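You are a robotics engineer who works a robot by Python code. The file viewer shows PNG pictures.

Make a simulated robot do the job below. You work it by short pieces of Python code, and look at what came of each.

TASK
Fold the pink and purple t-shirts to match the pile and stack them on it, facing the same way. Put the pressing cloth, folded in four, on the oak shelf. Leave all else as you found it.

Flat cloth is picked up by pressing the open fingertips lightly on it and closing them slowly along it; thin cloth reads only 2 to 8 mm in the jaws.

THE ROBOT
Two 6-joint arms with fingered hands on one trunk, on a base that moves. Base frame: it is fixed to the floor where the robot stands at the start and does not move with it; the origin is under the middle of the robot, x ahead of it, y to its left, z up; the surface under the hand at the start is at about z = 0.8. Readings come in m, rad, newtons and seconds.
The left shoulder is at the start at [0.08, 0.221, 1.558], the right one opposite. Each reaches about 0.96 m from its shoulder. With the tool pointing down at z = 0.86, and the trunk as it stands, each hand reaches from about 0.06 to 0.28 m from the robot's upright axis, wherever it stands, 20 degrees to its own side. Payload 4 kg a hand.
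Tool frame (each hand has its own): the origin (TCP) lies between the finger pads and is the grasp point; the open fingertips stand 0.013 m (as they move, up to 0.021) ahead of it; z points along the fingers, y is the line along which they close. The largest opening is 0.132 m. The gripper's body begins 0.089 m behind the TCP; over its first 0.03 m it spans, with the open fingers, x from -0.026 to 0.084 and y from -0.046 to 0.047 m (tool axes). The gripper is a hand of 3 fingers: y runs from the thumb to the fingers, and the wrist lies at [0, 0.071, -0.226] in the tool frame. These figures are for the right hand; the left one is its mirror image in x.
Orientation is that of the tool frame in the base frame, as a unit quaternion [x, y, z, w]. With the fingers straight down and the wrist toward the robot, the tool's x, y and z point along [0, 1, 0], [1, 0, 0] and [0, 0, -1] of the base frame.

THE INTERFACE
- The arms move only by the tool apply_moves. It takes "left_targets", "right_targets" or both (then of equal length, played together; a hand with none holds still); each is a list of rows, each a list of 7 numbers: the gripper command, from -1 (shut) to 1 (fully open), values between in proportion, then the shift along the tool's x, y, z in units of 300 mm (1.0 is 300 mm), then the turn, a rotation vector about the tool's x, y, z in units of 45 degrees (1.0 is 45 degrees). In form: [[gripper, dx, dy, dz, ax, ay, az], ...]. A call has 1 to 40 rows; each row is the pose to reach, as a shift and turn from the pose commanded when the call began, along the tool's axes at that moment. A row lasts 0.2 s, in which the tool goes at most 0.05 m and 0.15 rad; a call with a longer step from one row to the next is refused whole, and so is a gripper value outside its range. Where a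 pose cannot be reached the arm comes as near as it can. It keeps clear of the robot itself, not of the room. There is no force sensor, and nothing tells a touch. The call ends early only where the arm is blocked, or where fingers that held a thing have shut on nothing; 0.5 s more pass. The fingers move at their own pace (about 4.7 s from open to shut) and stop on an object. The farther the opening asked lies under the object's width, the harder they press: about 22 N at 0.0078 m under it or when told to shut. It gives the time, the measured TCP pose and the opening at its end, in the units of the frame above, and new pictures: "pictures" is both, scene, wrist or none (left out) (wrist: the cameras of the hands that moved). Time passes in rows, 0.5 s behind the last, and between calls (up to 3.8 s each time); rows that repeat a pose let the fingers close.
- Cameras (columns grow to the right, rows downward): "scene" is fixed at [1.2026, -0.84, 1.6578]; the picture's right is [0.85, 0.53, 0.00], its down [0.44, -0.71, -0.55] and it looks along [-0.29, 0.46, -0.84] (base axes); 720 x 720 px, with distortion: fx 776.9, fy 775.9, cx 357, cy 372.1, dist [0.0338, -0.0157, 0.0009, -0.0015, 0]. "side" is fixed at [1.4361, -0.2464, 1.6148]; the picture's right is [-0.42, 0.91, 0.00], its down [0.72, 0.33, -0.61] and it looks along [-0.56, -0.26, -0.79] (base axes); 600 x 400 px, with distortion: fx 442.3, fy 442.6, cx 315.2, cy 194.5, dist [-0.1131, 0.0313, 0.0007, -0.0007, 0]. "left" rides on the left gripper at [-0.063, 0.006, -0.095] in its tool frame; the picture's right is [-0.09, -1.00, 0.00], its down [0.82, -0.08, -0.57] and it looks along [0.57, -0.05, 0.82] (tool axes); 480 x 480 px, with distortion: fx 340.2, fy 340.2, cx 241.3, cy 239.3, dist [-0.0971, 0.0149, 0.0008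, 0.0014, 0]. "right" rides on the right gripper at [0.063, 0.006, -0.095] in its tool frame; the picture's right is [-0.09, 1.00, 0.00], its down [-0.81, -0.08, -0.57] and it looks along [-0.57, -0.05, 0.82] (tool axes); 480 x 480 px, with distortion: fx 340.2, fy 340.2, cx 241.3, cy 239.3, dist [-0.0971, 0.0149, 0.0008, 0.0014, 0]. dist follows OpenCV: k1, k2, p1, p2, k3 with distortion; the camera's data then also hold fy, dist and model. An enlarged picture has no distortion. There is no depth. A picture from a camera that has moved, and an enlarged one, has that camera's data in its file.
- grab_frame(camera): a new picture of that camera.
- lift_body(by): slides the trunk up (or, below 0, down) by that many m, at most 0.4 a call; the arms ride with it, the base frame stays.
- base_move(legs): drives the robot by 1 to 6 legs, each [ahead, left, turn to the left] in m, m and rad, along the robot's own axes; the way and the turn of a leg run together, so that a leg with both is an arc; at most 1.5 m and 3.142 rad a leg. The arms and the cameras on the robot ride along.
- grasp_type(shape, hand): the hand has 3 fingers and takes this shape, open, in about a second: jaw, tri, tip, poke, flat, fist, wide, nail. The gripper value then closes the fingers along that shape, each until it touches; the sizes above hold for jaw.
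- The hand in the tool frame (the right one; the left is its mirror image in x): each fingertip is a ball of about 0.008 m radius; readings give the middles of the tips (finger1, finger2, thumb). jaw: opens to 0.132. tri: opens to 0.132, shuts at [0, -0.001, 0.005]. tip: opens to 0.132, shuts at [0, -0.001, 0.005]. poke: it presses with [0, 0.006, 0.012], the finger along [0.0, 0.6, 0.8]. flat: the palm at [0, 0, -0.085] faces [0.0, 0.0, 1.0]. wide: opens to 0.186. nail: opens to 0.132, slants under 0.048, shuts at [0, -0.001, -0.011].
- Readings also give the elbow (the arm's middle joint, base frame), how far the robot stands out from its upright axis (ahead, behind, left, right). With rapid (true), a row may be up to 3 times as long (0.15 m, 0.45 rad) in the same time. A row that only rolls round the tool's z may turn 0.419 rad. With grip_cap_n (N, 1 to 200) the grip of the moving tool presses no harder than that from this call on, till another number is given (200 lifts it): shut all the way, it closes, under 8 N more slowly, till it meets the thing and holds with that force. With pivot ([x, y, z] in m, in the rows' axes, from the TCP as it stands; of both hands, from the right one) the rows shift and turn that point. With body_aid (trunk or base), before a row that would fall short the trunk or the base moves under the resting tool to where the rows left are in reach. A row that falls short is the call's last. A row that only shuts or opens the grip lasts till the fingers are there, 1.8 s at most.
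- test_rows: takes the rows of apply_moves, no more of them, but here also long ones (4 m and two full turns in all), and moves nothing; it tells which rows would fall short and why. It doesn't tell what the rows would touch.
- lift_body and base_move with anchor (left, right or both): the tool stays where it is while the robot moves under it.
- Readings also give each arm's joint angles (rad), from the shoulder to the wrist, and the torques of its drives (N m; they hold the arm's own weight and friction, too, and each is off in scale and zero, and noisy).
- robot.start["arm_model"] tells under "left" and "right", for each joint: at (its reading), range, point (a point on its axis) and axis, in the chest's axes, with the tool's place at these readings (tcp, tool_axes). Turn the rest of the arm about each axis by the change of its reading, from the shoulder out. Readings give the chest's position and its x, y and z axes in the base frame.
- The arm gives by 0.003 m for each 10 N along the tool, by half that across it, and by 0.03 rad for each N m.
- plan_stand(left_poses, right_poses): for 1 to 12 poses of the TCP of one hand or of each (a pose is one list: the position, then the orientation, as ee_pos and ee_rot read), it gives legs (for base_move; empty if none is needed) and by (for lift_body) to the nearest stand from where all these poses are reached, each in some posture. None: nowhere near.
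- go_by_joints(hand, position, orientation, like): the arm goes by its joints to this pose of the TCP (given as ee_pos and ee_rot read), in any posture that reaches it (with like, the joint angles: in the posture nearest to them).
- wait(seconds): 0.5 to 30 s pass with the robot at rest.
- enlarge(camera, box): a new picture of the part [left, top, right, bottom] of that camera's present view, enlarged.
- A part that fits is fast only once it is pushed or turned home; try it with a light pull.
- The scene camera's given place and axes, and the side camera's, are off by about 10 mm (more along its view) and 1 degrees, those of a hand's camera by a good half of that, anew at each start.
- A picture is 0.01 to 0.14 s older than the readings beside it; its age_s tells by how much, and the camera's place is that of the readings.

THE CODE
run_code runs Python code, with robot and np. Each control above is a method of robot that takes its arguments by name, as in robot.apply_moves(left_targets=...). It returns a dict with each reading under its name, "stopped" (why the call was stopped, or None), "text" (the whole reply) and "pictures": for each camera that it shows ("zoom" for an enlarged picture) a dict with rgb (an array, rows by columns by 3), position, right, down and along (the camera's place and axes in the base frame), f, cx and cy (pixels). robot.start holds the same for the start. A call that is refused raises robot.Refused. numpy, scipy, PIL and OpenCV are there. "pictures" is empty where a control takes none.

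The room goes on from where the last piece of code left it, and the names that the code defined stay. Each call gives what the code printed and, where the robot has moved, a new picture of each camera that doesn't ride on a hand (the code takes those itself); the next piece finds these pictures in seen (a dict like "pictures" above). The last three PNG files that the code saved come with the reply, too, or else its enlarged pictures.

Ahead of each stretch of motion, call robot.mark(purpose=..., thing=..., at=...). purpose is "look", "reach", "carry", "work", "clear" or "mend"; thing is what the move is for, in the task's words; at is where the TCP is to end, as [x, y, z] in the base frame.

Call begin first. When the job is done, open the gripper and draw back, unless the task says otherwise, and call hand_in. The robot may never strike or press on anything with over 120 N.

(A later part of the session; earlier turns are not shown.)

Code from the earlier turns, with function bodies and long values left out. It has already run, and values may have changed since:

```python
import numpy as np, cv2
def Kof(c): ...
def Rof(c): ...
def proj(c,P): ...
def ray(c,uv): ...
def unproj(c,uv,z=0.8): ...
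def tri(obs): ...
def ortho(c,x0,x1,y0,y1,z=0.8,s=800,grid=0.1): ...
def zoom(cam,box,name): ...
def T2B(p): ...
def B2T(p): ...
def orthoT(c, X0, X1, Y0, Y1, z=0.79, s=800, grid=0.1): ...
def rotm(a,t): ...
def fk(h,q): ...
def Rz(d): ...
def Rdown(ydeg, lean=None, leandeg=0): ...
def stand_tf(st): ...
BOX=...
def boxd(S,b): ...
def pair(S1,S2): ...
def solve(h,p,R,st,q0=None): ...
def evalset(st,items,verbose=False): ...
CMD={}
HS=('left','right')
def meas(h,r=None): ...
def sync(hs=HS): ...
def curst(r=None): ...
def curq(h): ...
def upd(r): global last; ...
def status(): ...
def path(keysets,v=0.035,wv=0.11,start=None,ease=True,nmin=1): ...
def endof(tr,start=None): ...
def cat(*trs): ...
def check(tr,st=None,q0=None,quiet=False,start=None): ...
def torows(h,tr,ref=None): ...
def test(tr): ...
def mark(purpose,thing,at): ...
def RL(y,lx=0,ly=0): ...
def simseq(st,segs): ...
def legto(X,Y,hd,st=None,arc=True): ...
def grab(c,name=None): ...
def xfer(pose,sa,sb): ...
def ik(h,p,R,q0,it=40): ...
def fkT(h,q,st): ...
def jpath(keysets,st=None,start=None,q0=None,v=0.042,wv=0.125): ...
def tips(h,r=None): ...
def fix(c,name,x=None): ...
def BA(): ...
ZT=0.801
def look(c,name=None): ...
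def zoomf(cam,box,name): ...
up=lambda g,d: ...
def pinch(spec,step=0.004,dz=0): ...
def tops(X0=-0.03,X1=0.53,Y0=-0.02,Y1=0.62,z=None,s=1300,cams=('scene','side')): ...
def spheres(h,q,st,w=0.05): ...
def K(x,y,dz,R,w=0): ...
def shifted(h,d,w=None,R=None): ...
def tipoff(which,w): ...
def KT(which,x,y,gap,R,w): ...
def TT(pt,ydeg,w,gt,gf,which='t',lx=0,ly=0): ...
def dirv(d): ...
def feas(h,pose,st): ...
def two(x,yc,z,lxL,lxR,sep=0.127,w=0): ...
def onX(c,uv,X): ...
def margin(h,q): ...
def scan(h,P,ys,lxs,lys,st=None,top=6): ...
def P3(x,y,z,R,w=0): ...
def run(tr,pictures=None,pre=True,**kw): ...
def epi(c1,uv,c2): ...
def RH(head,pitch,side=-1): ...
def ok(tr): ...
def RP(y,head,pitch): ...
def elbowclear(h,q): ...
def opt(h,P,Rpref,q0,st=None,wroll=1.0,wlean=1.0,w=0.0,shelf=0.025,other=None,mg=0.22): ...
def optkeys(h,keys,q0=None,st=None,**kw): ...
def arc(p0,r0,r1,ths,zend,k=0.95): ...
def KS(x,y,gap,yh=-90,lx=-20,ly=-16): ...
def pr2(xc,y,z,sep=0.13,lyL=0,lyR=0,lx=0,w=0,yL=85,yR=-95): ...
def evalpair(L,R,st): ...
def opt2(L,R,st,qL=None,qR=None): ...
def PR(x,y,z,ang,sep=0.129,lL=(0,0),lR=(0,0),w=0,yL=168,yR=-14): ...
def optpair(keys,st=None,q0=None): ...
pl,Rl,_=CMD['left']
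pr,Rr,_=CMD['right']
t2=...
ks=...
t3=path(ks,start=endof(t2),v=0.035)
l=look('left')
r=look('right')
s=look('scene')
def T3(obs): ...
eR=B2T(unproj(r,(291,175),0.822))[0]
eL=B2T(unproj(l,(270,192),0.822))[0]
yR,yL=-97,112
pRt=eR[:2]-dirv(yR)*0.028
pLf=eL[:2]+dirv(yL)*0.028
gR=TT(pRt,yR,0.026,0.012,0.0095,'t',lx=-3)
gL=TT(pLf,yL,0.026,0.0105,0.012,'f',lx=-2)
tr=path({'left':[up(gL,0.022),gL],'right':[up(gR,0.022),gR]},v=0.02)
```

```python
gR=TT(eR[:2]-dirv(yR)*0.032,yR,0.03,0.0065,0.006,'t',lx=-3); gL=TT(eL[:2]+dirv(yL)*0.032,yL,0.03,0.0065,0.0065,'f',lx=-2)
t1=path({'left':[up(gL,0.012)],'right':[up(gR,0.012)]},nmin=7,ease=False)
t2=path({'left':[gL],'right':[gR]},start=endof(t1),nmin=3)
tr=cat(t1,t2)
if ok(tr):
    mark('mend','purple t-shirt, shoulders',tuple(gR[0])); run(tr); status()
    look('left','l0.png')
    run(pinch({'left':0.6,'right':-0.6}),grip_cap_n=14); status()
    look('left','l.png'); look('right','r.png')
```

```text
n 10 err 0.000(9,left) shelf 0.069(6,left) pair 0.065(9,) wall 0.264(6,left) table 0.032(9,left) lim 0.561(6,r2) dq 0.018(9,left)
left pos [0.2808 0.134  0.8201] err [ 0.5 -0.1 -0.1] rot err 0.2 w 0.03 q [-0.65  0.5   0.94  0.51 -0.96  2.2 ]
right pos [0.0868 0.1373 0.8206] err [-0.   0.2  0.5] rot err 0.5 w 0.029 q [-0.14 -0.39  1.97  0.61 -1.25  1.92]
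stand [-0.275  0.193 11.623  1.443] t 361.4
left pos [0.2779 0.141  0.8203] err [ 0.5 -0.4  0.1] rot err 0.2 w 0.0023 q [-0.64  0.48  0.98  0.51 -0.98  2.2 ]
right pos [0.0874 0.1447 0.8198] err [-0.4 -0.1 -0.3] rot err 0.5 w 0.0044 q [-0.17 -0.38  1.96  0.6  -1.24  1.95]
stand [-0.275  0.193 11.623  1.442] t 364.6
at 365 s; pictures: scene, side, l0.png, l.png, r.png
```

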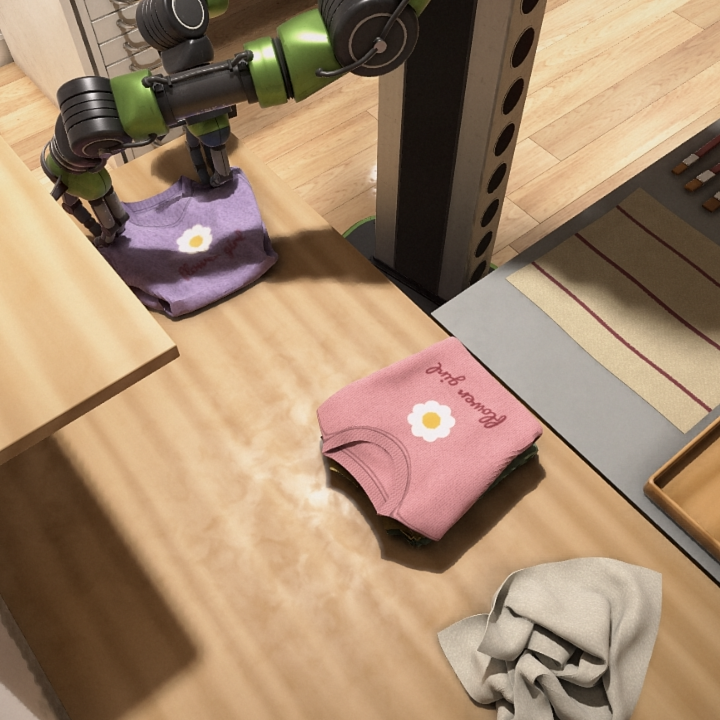

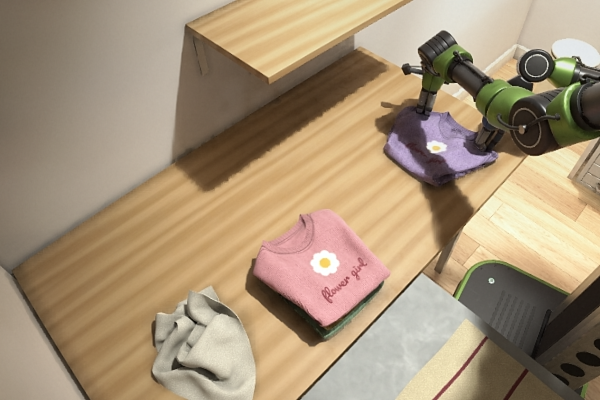

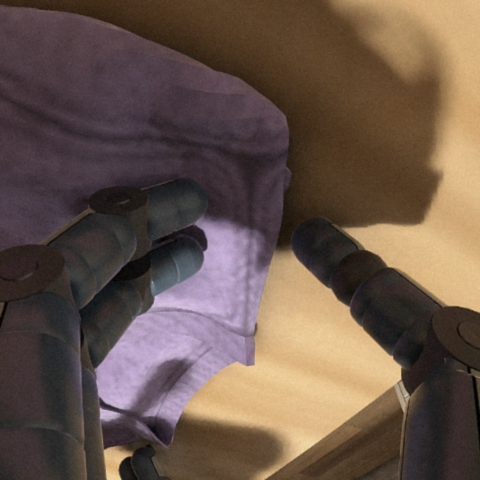

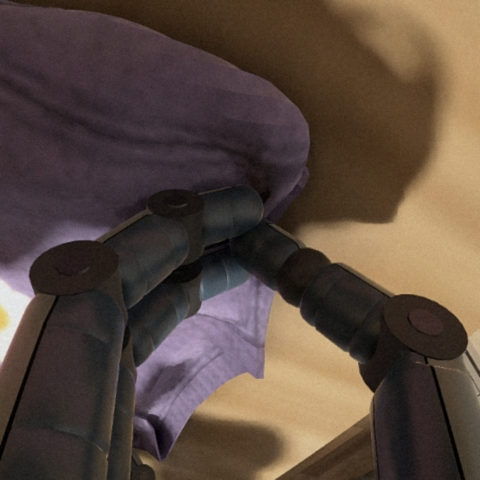

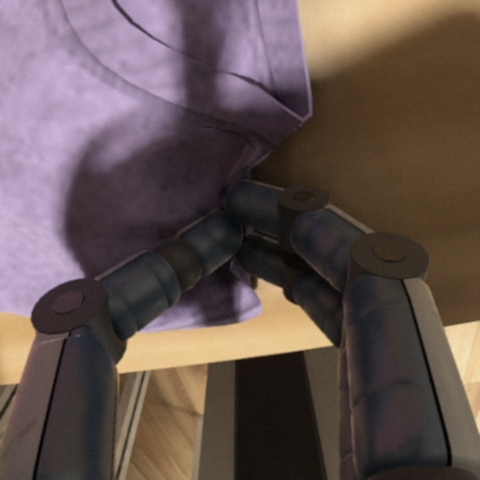

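```python
pl,Rl,_=CMD['left']; pr,Rr,_=CMD['right']
def sh(dy,dz,lL,lR,yl=105,yr=-96): return (P3(pl[0]+0.003,pl[1]+dy,pl[2]+dz,RL(yl,*lL)),P3(pr[0]+0.002,pr[1]+dy,pr[2]+dz,RL(yr,*lR)))
t1=path(optpair([sh(-0.03,0.008,(-4,2),(-5,-3)),sh(-0.068,0.010,(-6,3),(-6,-3))]),v=0.02)
q,_=check(t1,quiet=True)
t2=path(optpair([sh(-0.035,0.06,(-10,5),(-8,-3)),sh(0.04,0.135,(-15,8),(-10,-3)),sh(0.115,0.17,(-18,10),(-12,0))],q0=q),start=endof(t1),v=0.03)
tr=cat(t1,t2)
if ok(tr):
    mark('work','purple t-shirt, open the top half',(0.09,0.46,0.83)); run(tr); status()
    zoomf('scene',[30,40,360,370],'z1.png'); look('right','r.png')
```

```text
dev ['0/0', '0/0'] [-0.72  0.53  0.89  0.63 -0.88  2.04] [ 0.2  -0.45  2.02  0.75 -1.42  1.58]
dev ['0/0', '0/0', '0/0'] [-0.35  0.21  1.77  0.76 -1.35  1.96] [-0.6  -0.21  2.31  0.29 -1.41  2.46]
n 17 err 0.000(0,left) shelf 0.030(14,left) pair 0.025(16,) wall 0.266(1,left) table 0.034(0,left) lim 0.224(13,r2) dq 0.145(8,left)
STOPPED stopped in row 14 (left hand): the held thing left the tool; the commanded pose is now the measured one
 joints allow a turn about the tool's z of: [1.222, -0.698]
right joints allow a turn about the tool's z of: [0.524, -0.873]
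trunk travel left (down, up): [-0.695, 0.145]
robot x, y, heading: [0.7255, 0.1396, -1.717]
stands out: [0.61, 0.29, 0.32, 0.32]
chest position: [0.7276, 0.1406, 1.4425]
chest axes: [[-0.1493, -0.9888, -0.0018], [0.9888, -0.1493, 0.0002], [-0.0005, -0.0017, 1.0]]
stopped in row 14 (left hand): the held thing left the tool; the commanded pose is now the measured one
Traceback (most recent call last):
  File "code154", line 8, in <module>
    mark('work','purple t-shirt, open the top half',(0.09,0.46,0.83)); run(tr); status()
                                                                       ~~~^^^^
  File "code70", line 15, in run
    if r.get('stopped') or 'out of reach' in r['text']: print(r['text'][800:1500]); raise RuntimeError('stopped')
                                                                                    ^^^^^^^^^^^^^^^^^^^^^^^^^^^^^
RuntimeError: stopped
at 368 s; pictures: scene, side
```

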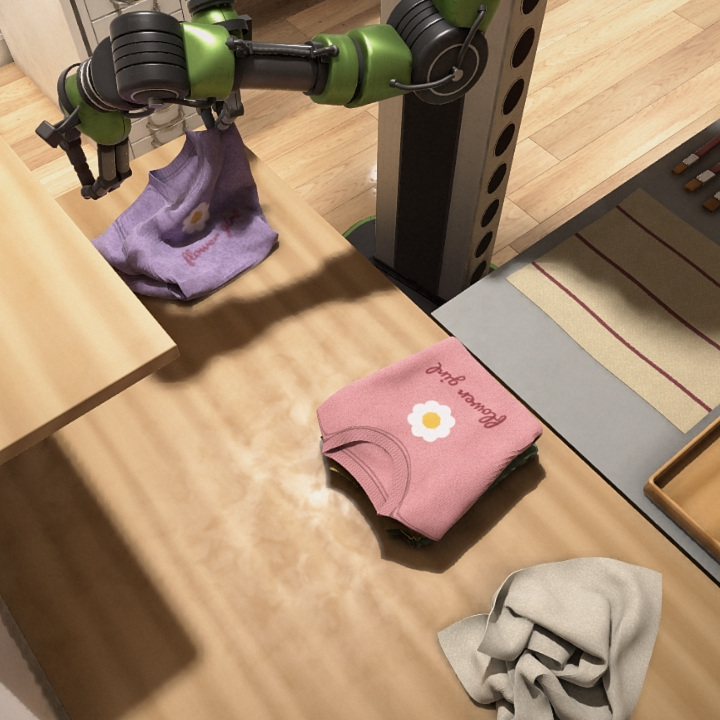

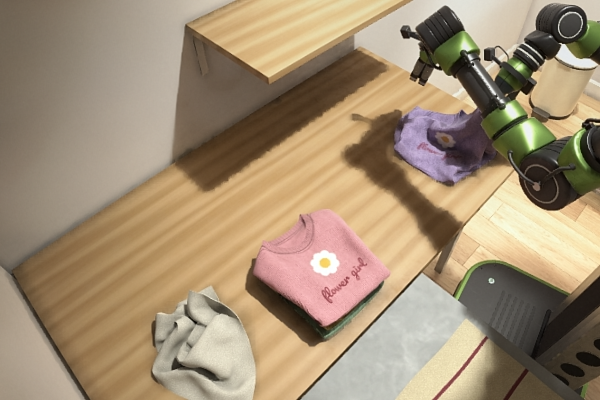

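```python
sync(); CMD['right']=(*CMD['right'][:2],0); CMD['left']=(*CMD['left'][:2],0); status()
look('left','l.png'); zoomf('scene',[50,80,310,340],'z1.png'); tops(0.0,0.42,0.0,0.50,ZT+0.012,1500,cams=('scene',))
```

```text
left pos [0.2801 0.1984 0.9645] err [0. 0. 0.] rot err 0.0 w 0.0 q [-0.48  0.25  1.66  0.68 -1.25  2.03]
right pos [0.0896 0.2024 0.9651] err [0. 0. 0.] rot err 0.0 w 0.004 q [-0.37 -0.35  2.34  0.48 -1.37  2.24]
stand [-0.275  0.193 11.623  1.442] t 368.0
at 369 s; pictures: l.png, z1.png, a.png
```

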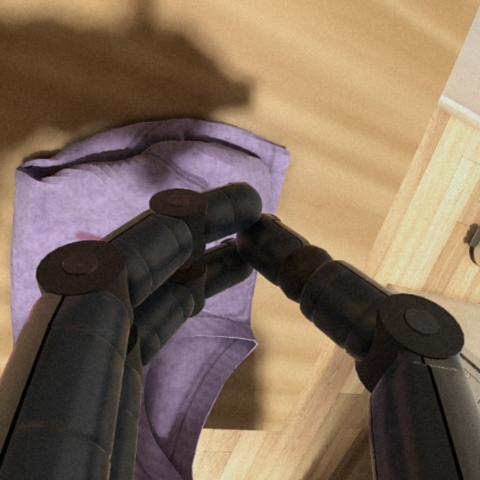

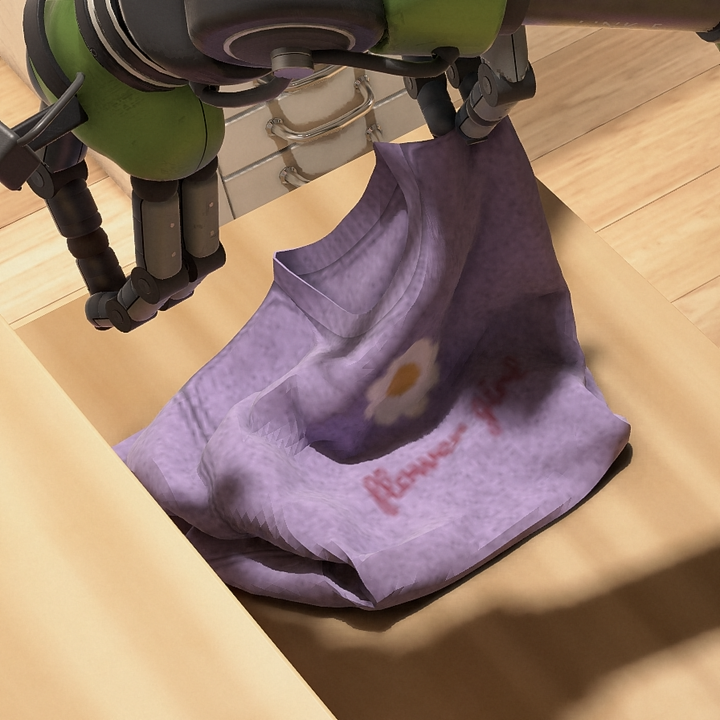

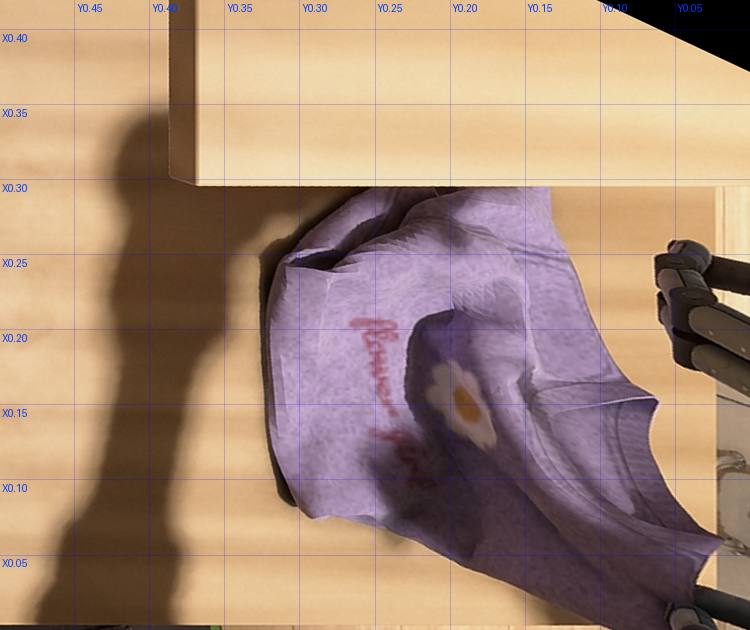

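```python
l=look('left'); za=zoomf('scene',[50,80,310,340],'z1.png'); zb=zoomf('side',[380,80,520,200],'z2.png'); r=look('right','r.png')
print('far tip',T3([(l,(257,343)),(za,(275,252))]))
print('neck base',T3([(l,(250,322)),(za,(272,284))]))
print('hem far corner',B2T(unproj(l,(290,151),0.808)).round(3))
```

```text
far tip ([0.1787, 0.133, 0.8799], [0.0003, 0.0003])
neck base ([0.1867, 0.1377, 0.8661], [0.0005, 0.0005])
hem far corner [[0.31  0.131 0.808]]
at 369 s; pictures: z1.png, z2.png, r.png
```

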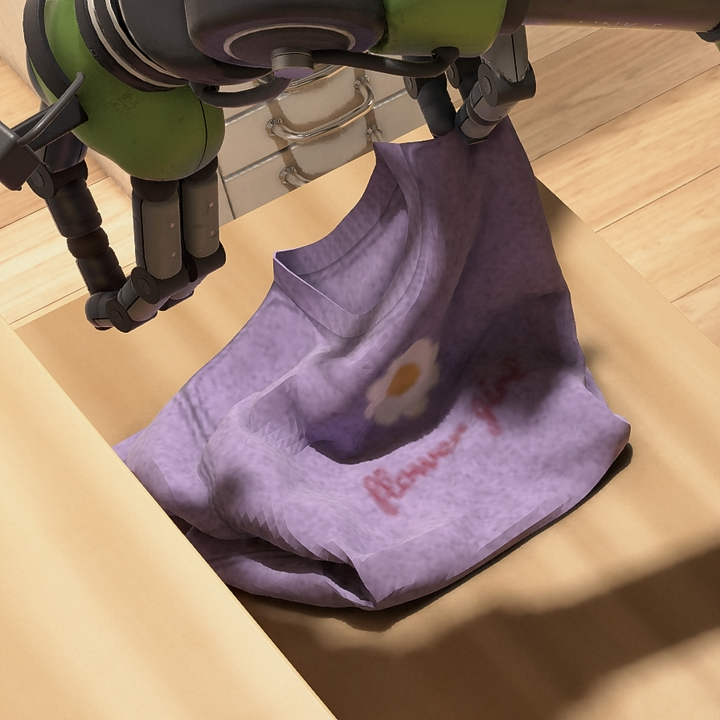

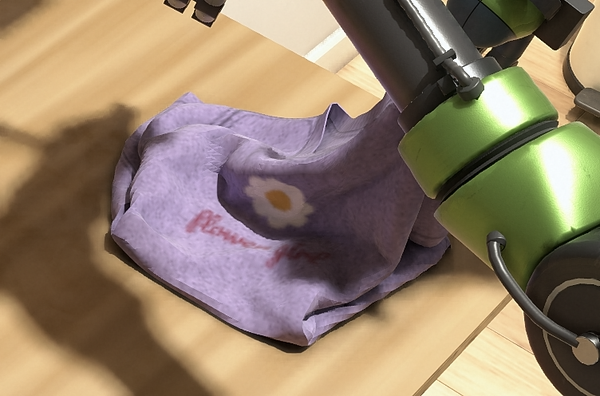

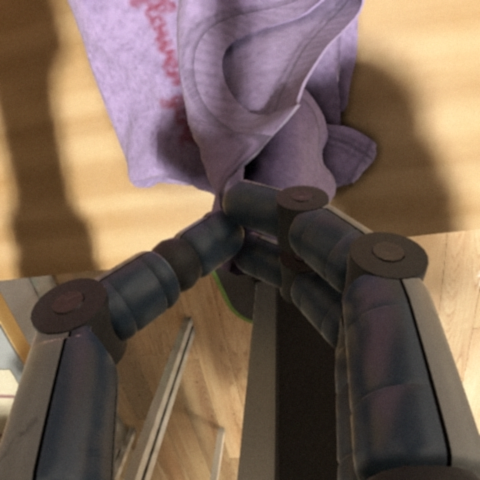

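```python
ks=optpair([(P3(0.28,0.18,0.93,RL(98,-10,6),0.015),P3(0.086,0.155,0.905,RL(-96,-8,-3))),(P3(0.275,0.16,0.885,RL(92,-6,4),0.032),P3(0.082,0.10,0.835,RL(-96,-6,-3)))])
tr=path(ks,v=0.025,nmin=8)
if ok(tr):
    mark('mend','purple t-shirt, far shoulder',(0.27,0.15,0.82)); run(tr); status()
    l=look('left','l.png'); orthoT(l,0.12,0.38,0.04,0.30,z=ZT+0.015,s=2400,grid=0.05).save('c.png'); zoomf('scene',[50,80,310,340],'z1.png')
```

```text
dev ['0/0', '0/0'] [-0.55  0.4   1.26  0.7  -1.3   1.85] [ 0.08 -0.47  2.04  0.74 -1.35  1.67]
n 9 err 0.000(8,right) shelf 0.033(0,left) pair 0.049(0,) wall 0.273(8,left) table 0.044(8,right) lim 0.233(0,r2) dq 0.085(6,right)
left pos [0.2747 0.1598 0.885 ] err [-0.3 -0.2  0. ] rot err 0.2 w 0.0307 q [-0.55  0.39  1.27  0.69 -1.3   1.85]
right pos [0.0815 0.1001 0.8354] err [-0.5  0.1  0.4] rot err 0.3 w 0.004 q [ 0.09 -0.46  2.04  0.74 -1.36  1.67]
stand [-0.275  0.193 11.623  1.442] t 370.8
at 371 s; pictures: scene, side, l.png, c.png, z1.png
```

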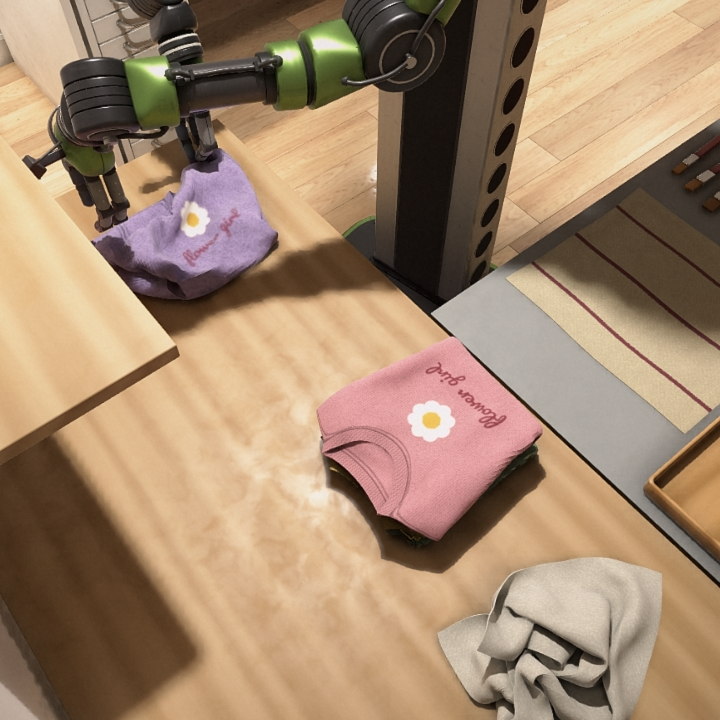

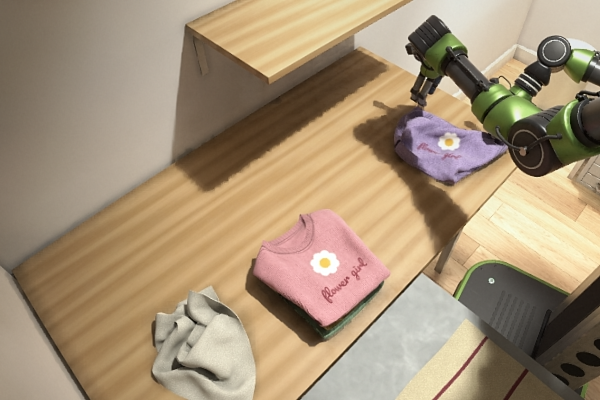

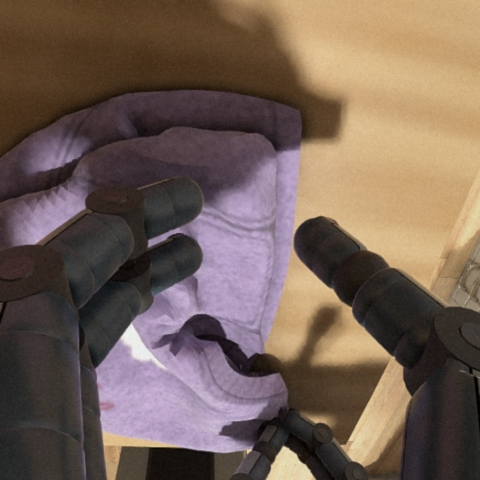

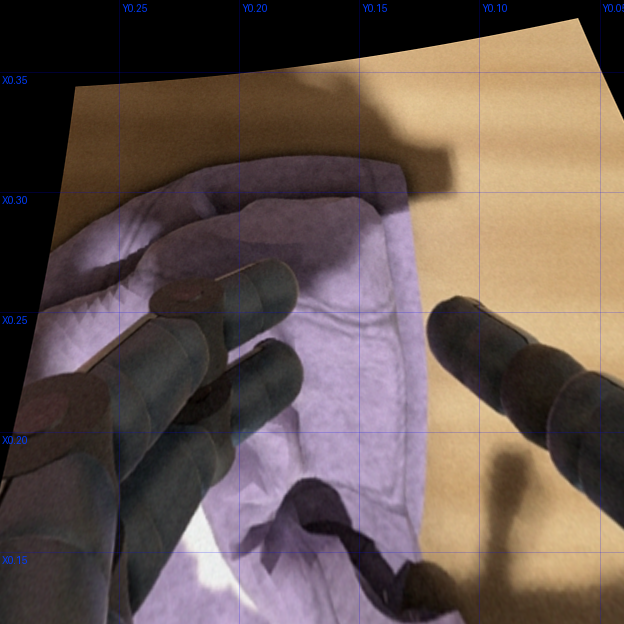

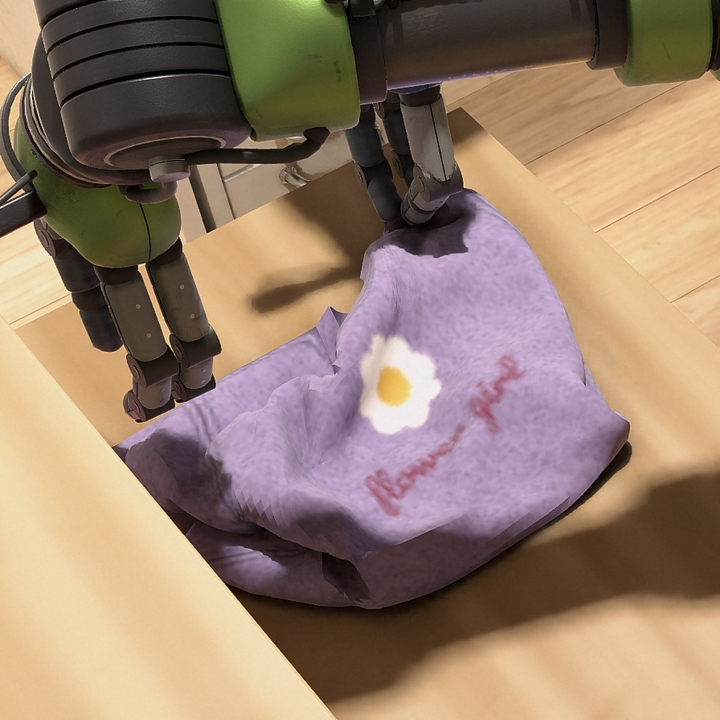

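```python
gL=TT((0.238,0.144),92,0.028,0.0038,0.0038,'t')
tr=path({'left':[up(gL,0.025),gL]},v=0.02)
if ok(tr):
    run(tr); status()
    look('left','l0.png')
    run(pinch({'left':-0.4}),grip_cap_n=16); status()
    look('left','l.png')
```

```text
n 7 err 0.000(6,left) shelf 0.064(0,left) pair 0.059(5,) wall 0.276(0,left) table 0.029(6,left) lim 0.689(2,l4) dq 0.064(4,left)
left pos [0.2379 0.1657 0.8198] err [ 0.6 -0.1  2.5] rot err 0.2 w 0.029 q [-0.59  0.39  1.1   0.64 -1.25  1.86]
right pos [0.0812 0.1    0.8356] err [-0.8  0.   0.6] rot err 0.3 w 0.004 q [ 0.08 -0.46  2.04  0.74 -1.36  1.67]
stand [-0.275  0.193 11.623  1.443] t 373.5
left pos [0.2377 0.1613 0.8184] err [0.3 0.2 1.1] rot err 0.1 w 0.0151 q [-0.6   0.4   1.09  0.64 -1.24  1.86]
right pos [0.0819 0.0997 0.8351] err [-0.1 -0.3  0.1] rot err 0.3 w 0.004 q [ 0.09 -0.46  2.04  0.74 -1.36  1.67]
stand [-0.275  0.193 11.623  1.442] t 376.3
at 376 s; pictures: scene, side, l0.png, l.png
```

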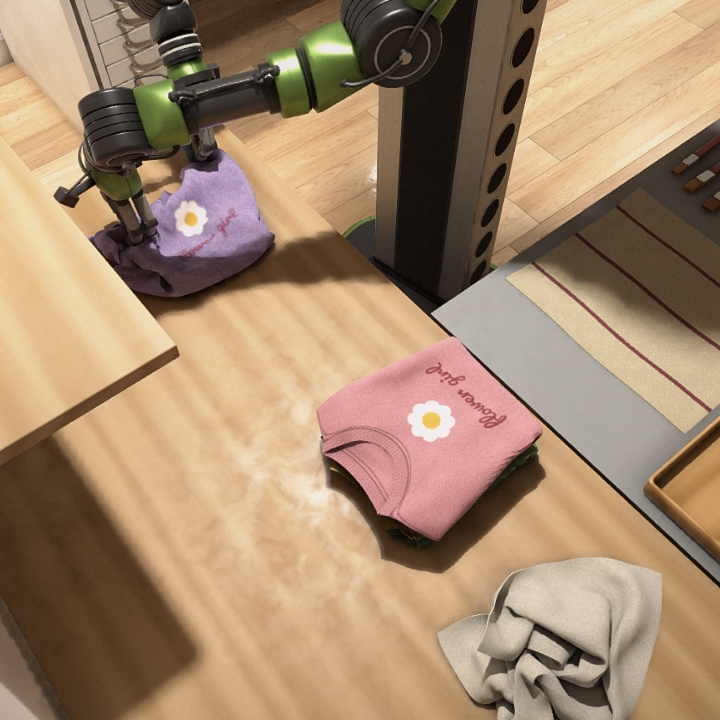

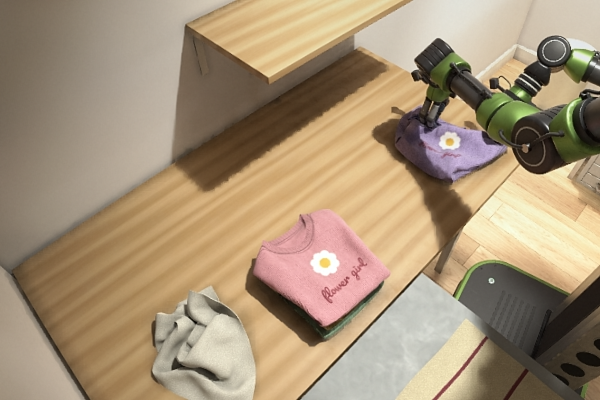

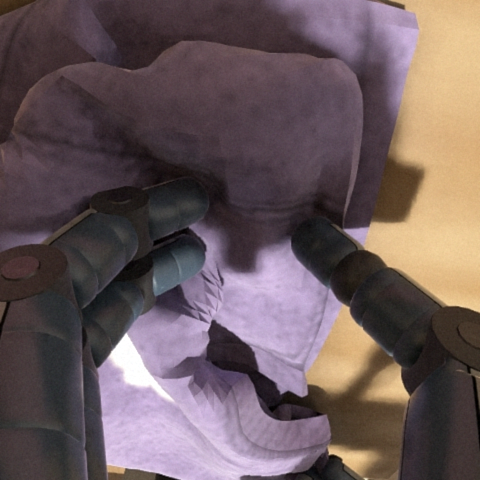

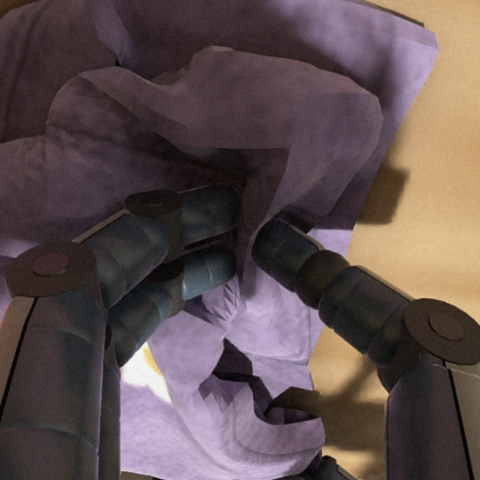

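```python
ks=optpair([(P3(0.243,0.163,0.855,RL(92,-4,4)),P3(0.08,0.125,0.865,RL(-96,-7,-3))),(P3(0.256,0.18,0.905,RL(92,-10,6)),P3(0.08,0.165,0.91,RL(-95,-9,-3)))])
tr=path(ks,v=0.022)
if ok(tr):
    mark('work','purple t-shirt, open the top half',(0.09,0.50,0.86)); run(tr); status()
    look('left','l.png'); look('right','r.png'); zoomf('side',[380,70,520,200],'z2.png')
```

```text
dev ['0/0', '0/0'] [-0.52  0.28  1.47  0.71 -1.33  1.84] [-0.23 -0.45  2.24  0.6  -1.3   2.02]
n 7 err 0.000(0,right) shelf 0.080(6,left) pair 0.047(5,) wall 0.299(0,left) table 0.035(0,left) lim 0.321(6,r2) dq 0.088(2,left)
left pos [0.2555 0.1801 0.9046] err [-0.5  0.1 -0.4] rot err 0.2 w 0.0147 q [-0.52  0.28  1.48  0.71 -1.33  1.84]
right pos [0.08   0.1649 0.9099] err [ 0.  -0.1 -0.1] rot err 0.4 w 0.004 q [-0.22 -0.44  2.24  0.61 -1.31  2.02]
stand [-0.275  0.193 11.623  1.442] t 378.4
at 379 s; pictures: scene, side, l.png, r.png, z2.png
```

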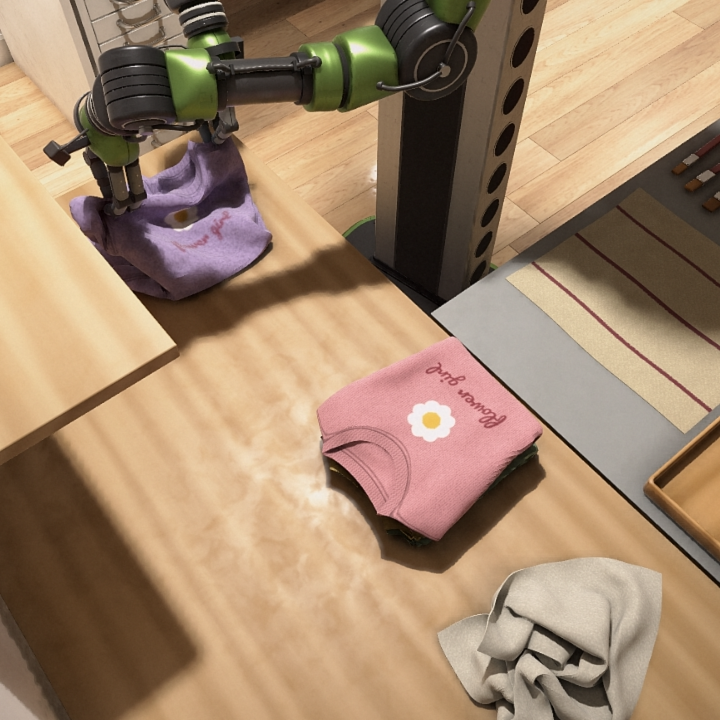

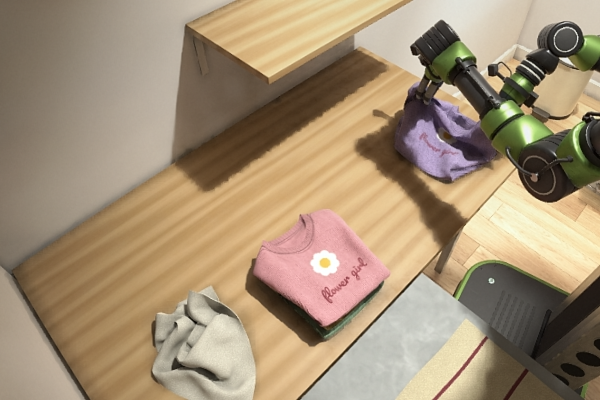

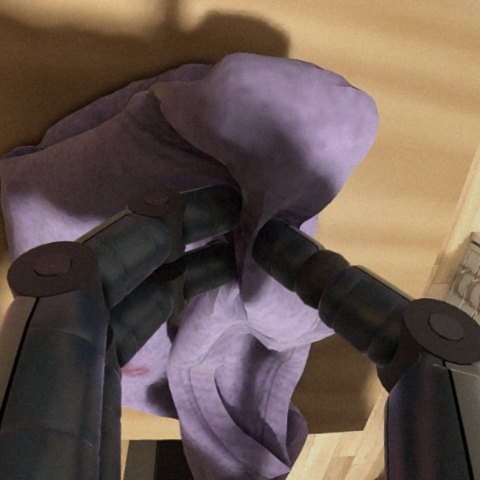

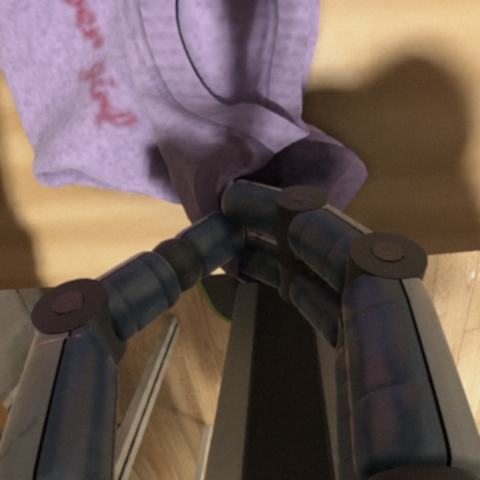

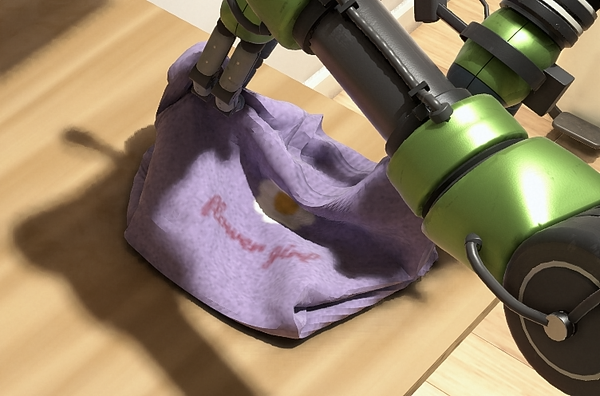

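```python
ks=optpair([(P3(0.262,0.235,0.95,RL(92,-14,8)),P3(0.082,0.235,0.968,RL(-94,-12,-2))),(P3(0.265,0.315,0.962,RL(92,-15,10)),P3(0.084,0.315,0.99,RL(-92,-16,0))),
            (P3(0.265,0.39,0.90,RL(92,-6,16)),P3(0.084,0.41,0.915,RL(-90,-14,6))),(P3(0.265,0.455,0.842,RL(92,0,24)),P3(0.084,0.49,0.84,RL(-88,-12,16)))])
tr=path(ks,v=0.03)
if ok(tr):
    q,_=check(tr,quiet=True); print('pile',[round(boxd(spheres(h,q[h],curst(),0.03),BOX['pile']),3) for h in HS])
    run(tr); status()
    tops(0.0,0.42,0.0,0.62,ZT+0.008,1200)
```

```text
dev ['0/0', '0/6', '0/22', '0/20'] [ 0.15  0.5   0.84  1.05 -1.75  1.24] [-0.94  0.18  1.42  0.23 -0.83  2.46]
n 16 err 0.000(13,left) shelf 0.043(7,left) pair 0.020(12,) wall 0.271(15,left) table 0.035(15,left) lim 0.244(3,r2) dq 0.144(13,left)
pile [np.float64(0.061), np.float64(0.05)]
left pos [0.2643 0.4559 0.8424] err [-0.7  0.9  0.4] rot err 0.2 w 0.0143 q [ 0.15  0.49  0.87  1.05 -1.76  1.25]
right pos [0.083  0.4909 0.8401] err [-1.   0.9  0.1] rot err 0.2 w 0.004 q [-0.94  0.18  1.42  0.22 -0.83  2.46]
stand [-0.275  0.193 11.623  1.442] t 383.6
at 384 s; pictures: scene, side, a.png, b.png
```

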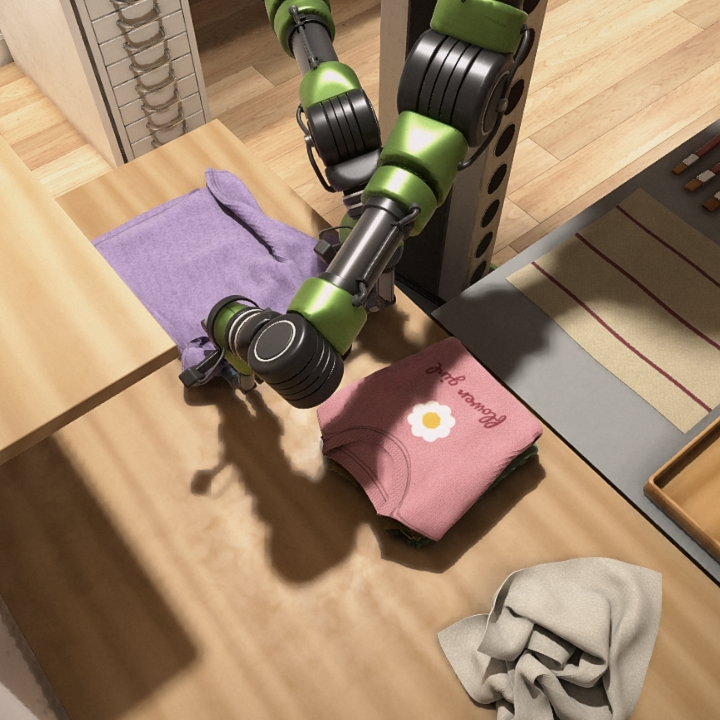

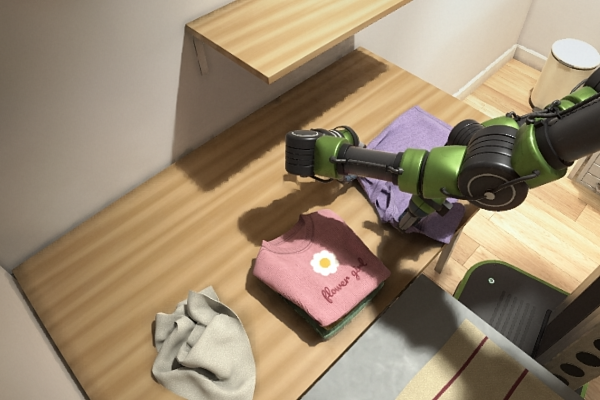

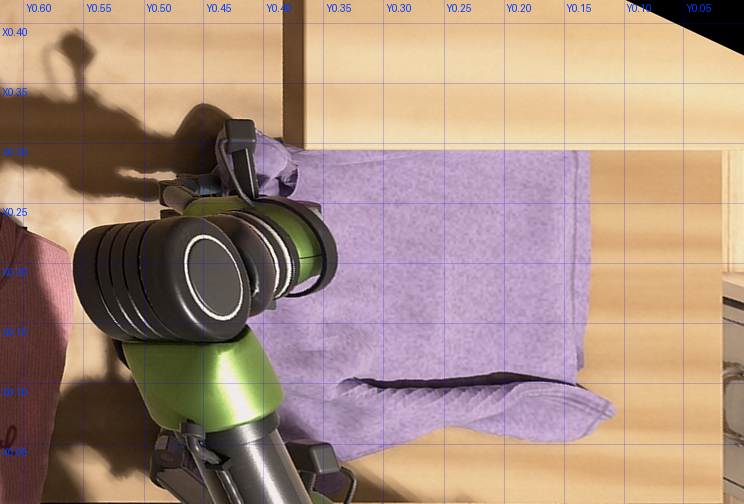

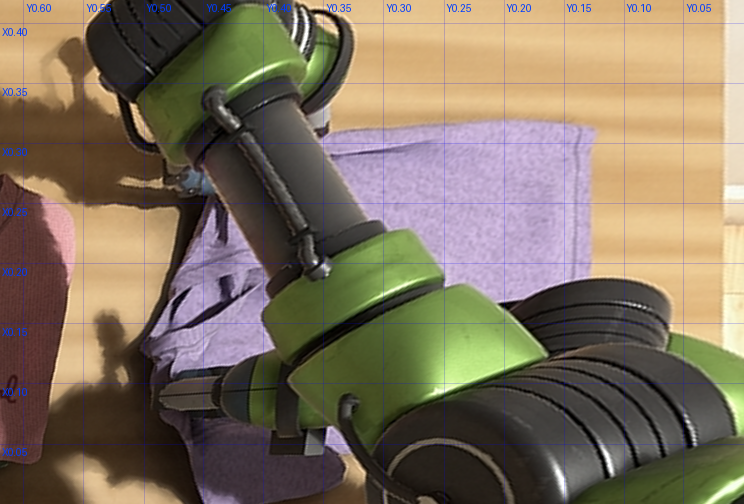

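```python
pl,Rl,_=CMD['left']; pr,Rr,_=CMD['right']
t2=path({'left':[(pl+np.array([0,0.014,0.002]),Rl,0.04)],'right':[(pr+np.array([0,0.012,0.002]),Rr,0.026)]},nmin=7,ease=False)
ks=optpair([((pl+np.array([0.003,0.04,0.03]),Rl,0.04),(pr+np.array([0,0.028,0.04]),Rr,0.028)),
            (P3(0.28,0.50,0.92,RL(105,-10,14),0.034),P3(0.085,0.42,0.925,RL(-88,-12,-4),0.03)),
            (P3(0.30,0.47,0.93,RL(120,-14,10),0.03),P3(0.09,0.19,0.92,RL(-70,-10,-6),0.03))])
t3=path(ks,start=endof(t2),v=0.035)
if ok(cat(t2,t3)):
    mark('clear','purple t-shirt',tuple(ks['right'][0][0])); run(cat(t2,t3)); status()
    look('left','l.png'); tops(-0.08,0.46,0.0,0.62,ZT+0.008,1200)
```

```text
dev ['5/10', '0/0', '0/0'] [ 0.1   0.27  1.52  0.92 -1.43  1.78] [-0.23 -0.33  2.19  0.72 -1.58  1.7 ]
n 21 err 0.000(7,left) shelf 0.051(20,left) pair 0.012(10,) wall 0.271(0,left) table 0.034(6,left) lim 0.220(8,l4) dq 0.139(10,left)
left pos [0.2993 0.4705 0.9303] err [-0.7  0.5  0.3] rot err 0.2 w 0.0311 q [ 0.1   0.26  1.52  0.92 -1.44  1.79]
right pos [0.0894 0.1907 0.9198] err [-0.6  0.7 -0.2] rot err 0.2 w 0.0288 q [-0.23 -0.33  2.19  0.72 -1.58  1.7 ]
stand [-0.275  0.193 11.623  1.442] t 388.6
at 389 s; pictures: scene, side, l.png, a.png, b.png
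```

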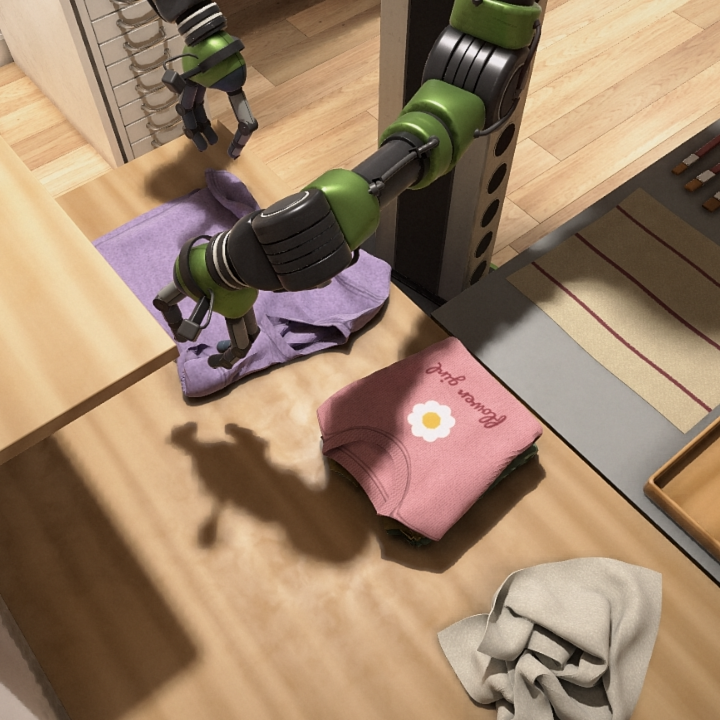

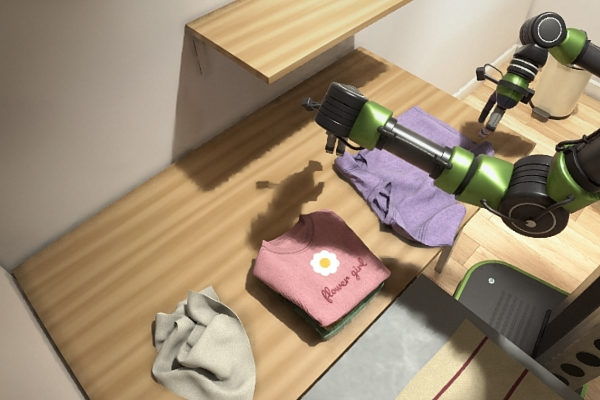

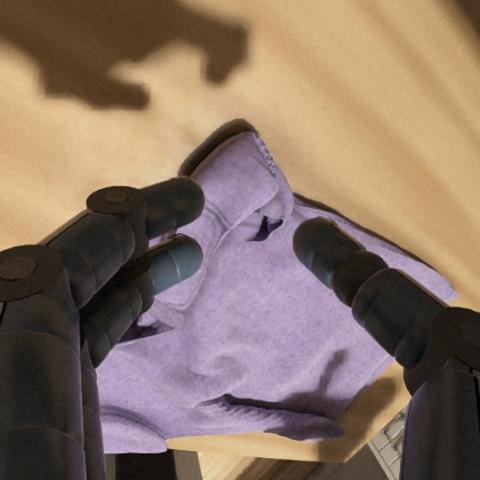

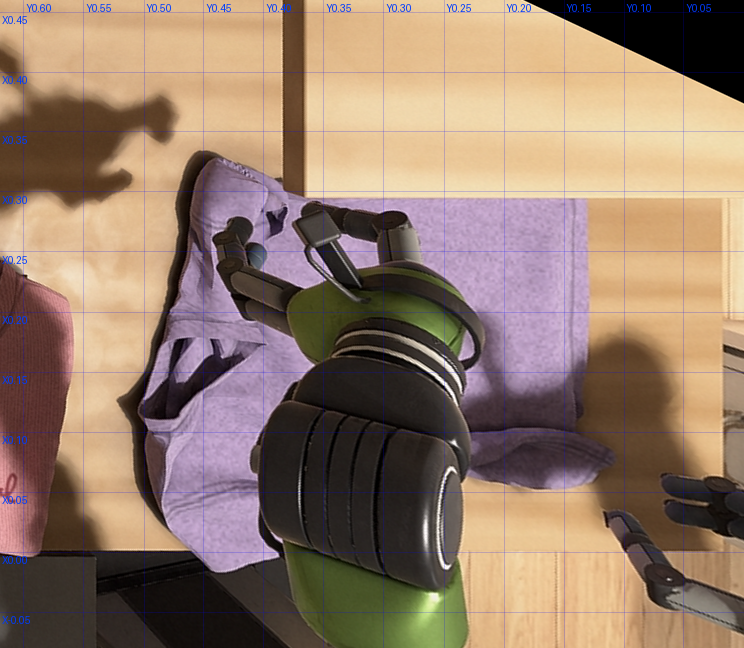

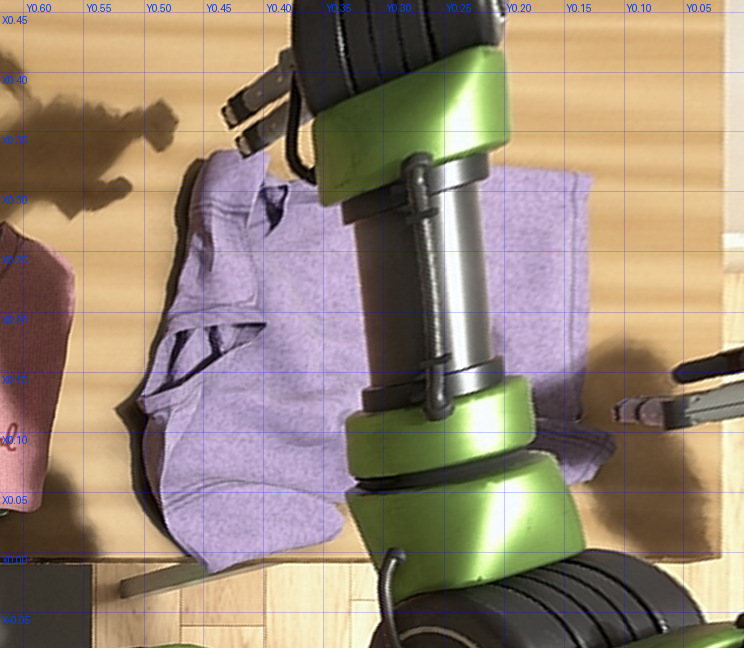

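```python
zoomf('left',[120,100,360,340],'z1.png'); zoomf('side',[325,135,475,255],'z2.png'); look('right','r.png')
```

```text
at 389 s; pictures: z1.png, z2.png, r.png
```

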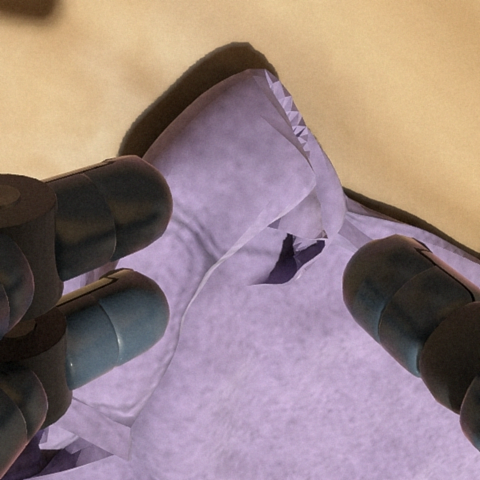

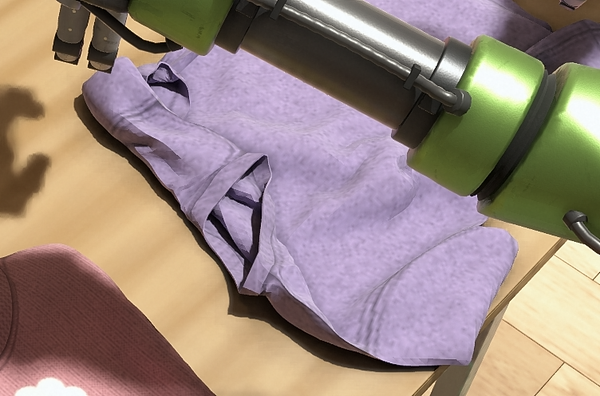

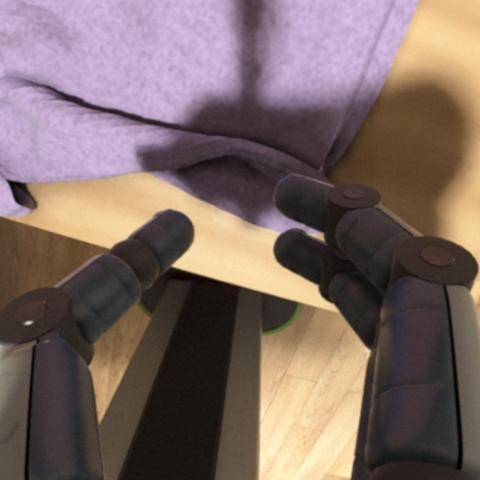

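```python
wl=0.012
def KB(x,y,gap,ly=-8): return KT('t',x,y,gap,RL(98,-2,ly),wl)
gR=TT((0.205,0.158),-60,0.03,0.0012,0.0012,'m'); gL=KB(0.222,0.358,0.0012,ly=-3)
t1=path({'left':[P3(0.255,0.40,0.875,RL(108,-8,3),0.02),up(gL,0.02),gL],'right':[P3(0.16,0.17,0.885,RL(-64,-7,-3),0.03),up(gR,0.02),gR]},v=0.028)
dl=np.array([0.004,-0.06,0]); dr=np.array([0.02,-0.06,0])
gL2=(gL[0]+dl,gL[1],wl); gR2=(gR[0]+dr,gR[1],0.03)
t2=path({'left':[gL2],'right':[gR2]},start=endof(t1),v=0.018)
t3=path({'left':[KB(0.226,0.305,0.0055),KB(0.226,0.36,0.005),KB(0.228,0.43,0.005),KB(0.23,0.475,0.006,-10),KB(0.235,0.485,0.035,-8),P3(0.28,0.45,0.90,RL(130,-10,4),0.028)]},start=endof(t2),v=0.022)
t3['right']=[gR2]*len(t3['left'])
tr=cat(t1,t2,t3)
if ok(tr):
    mark('reach','purple t-shirt',tuple(gR[0])); run(t1)
    mark('work','purple t-shirt, slide and smooth',(0.23,0.485,0.82)); run(cat(t2,t3)); status()
    look('left','l.png'); tops(-0.08,0.46,0.0,0.62,ZT+0.008,1200)
```

```text
n 33 err 0.000(8,right) shelf 0.054(0,left) pair 0.100(14,) wall 0.275(0,left) table 0.026(8,left) lim 0.170(14,r4) dq 0.141(6,right)
left pos [0.2793 0.45   0.9003] err [-0.7 -0.   0.3] rot err 0.1 w 0.0271 q [ 0.01  0.18  1.59  0.73 -1.29  2.  ]
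right pos [0.2255 0.0992 0.8164] err [0.5 1.1 1.7] rot err 0.4 w 0.029 q [ 0.09  0.1   1.5   0.64 -1.85  1.25]
stand [-0.275  0.193 11.623  1.442] t 396.5
at 396 s; pictures: scene, side, l.png, a.png, b.png
```

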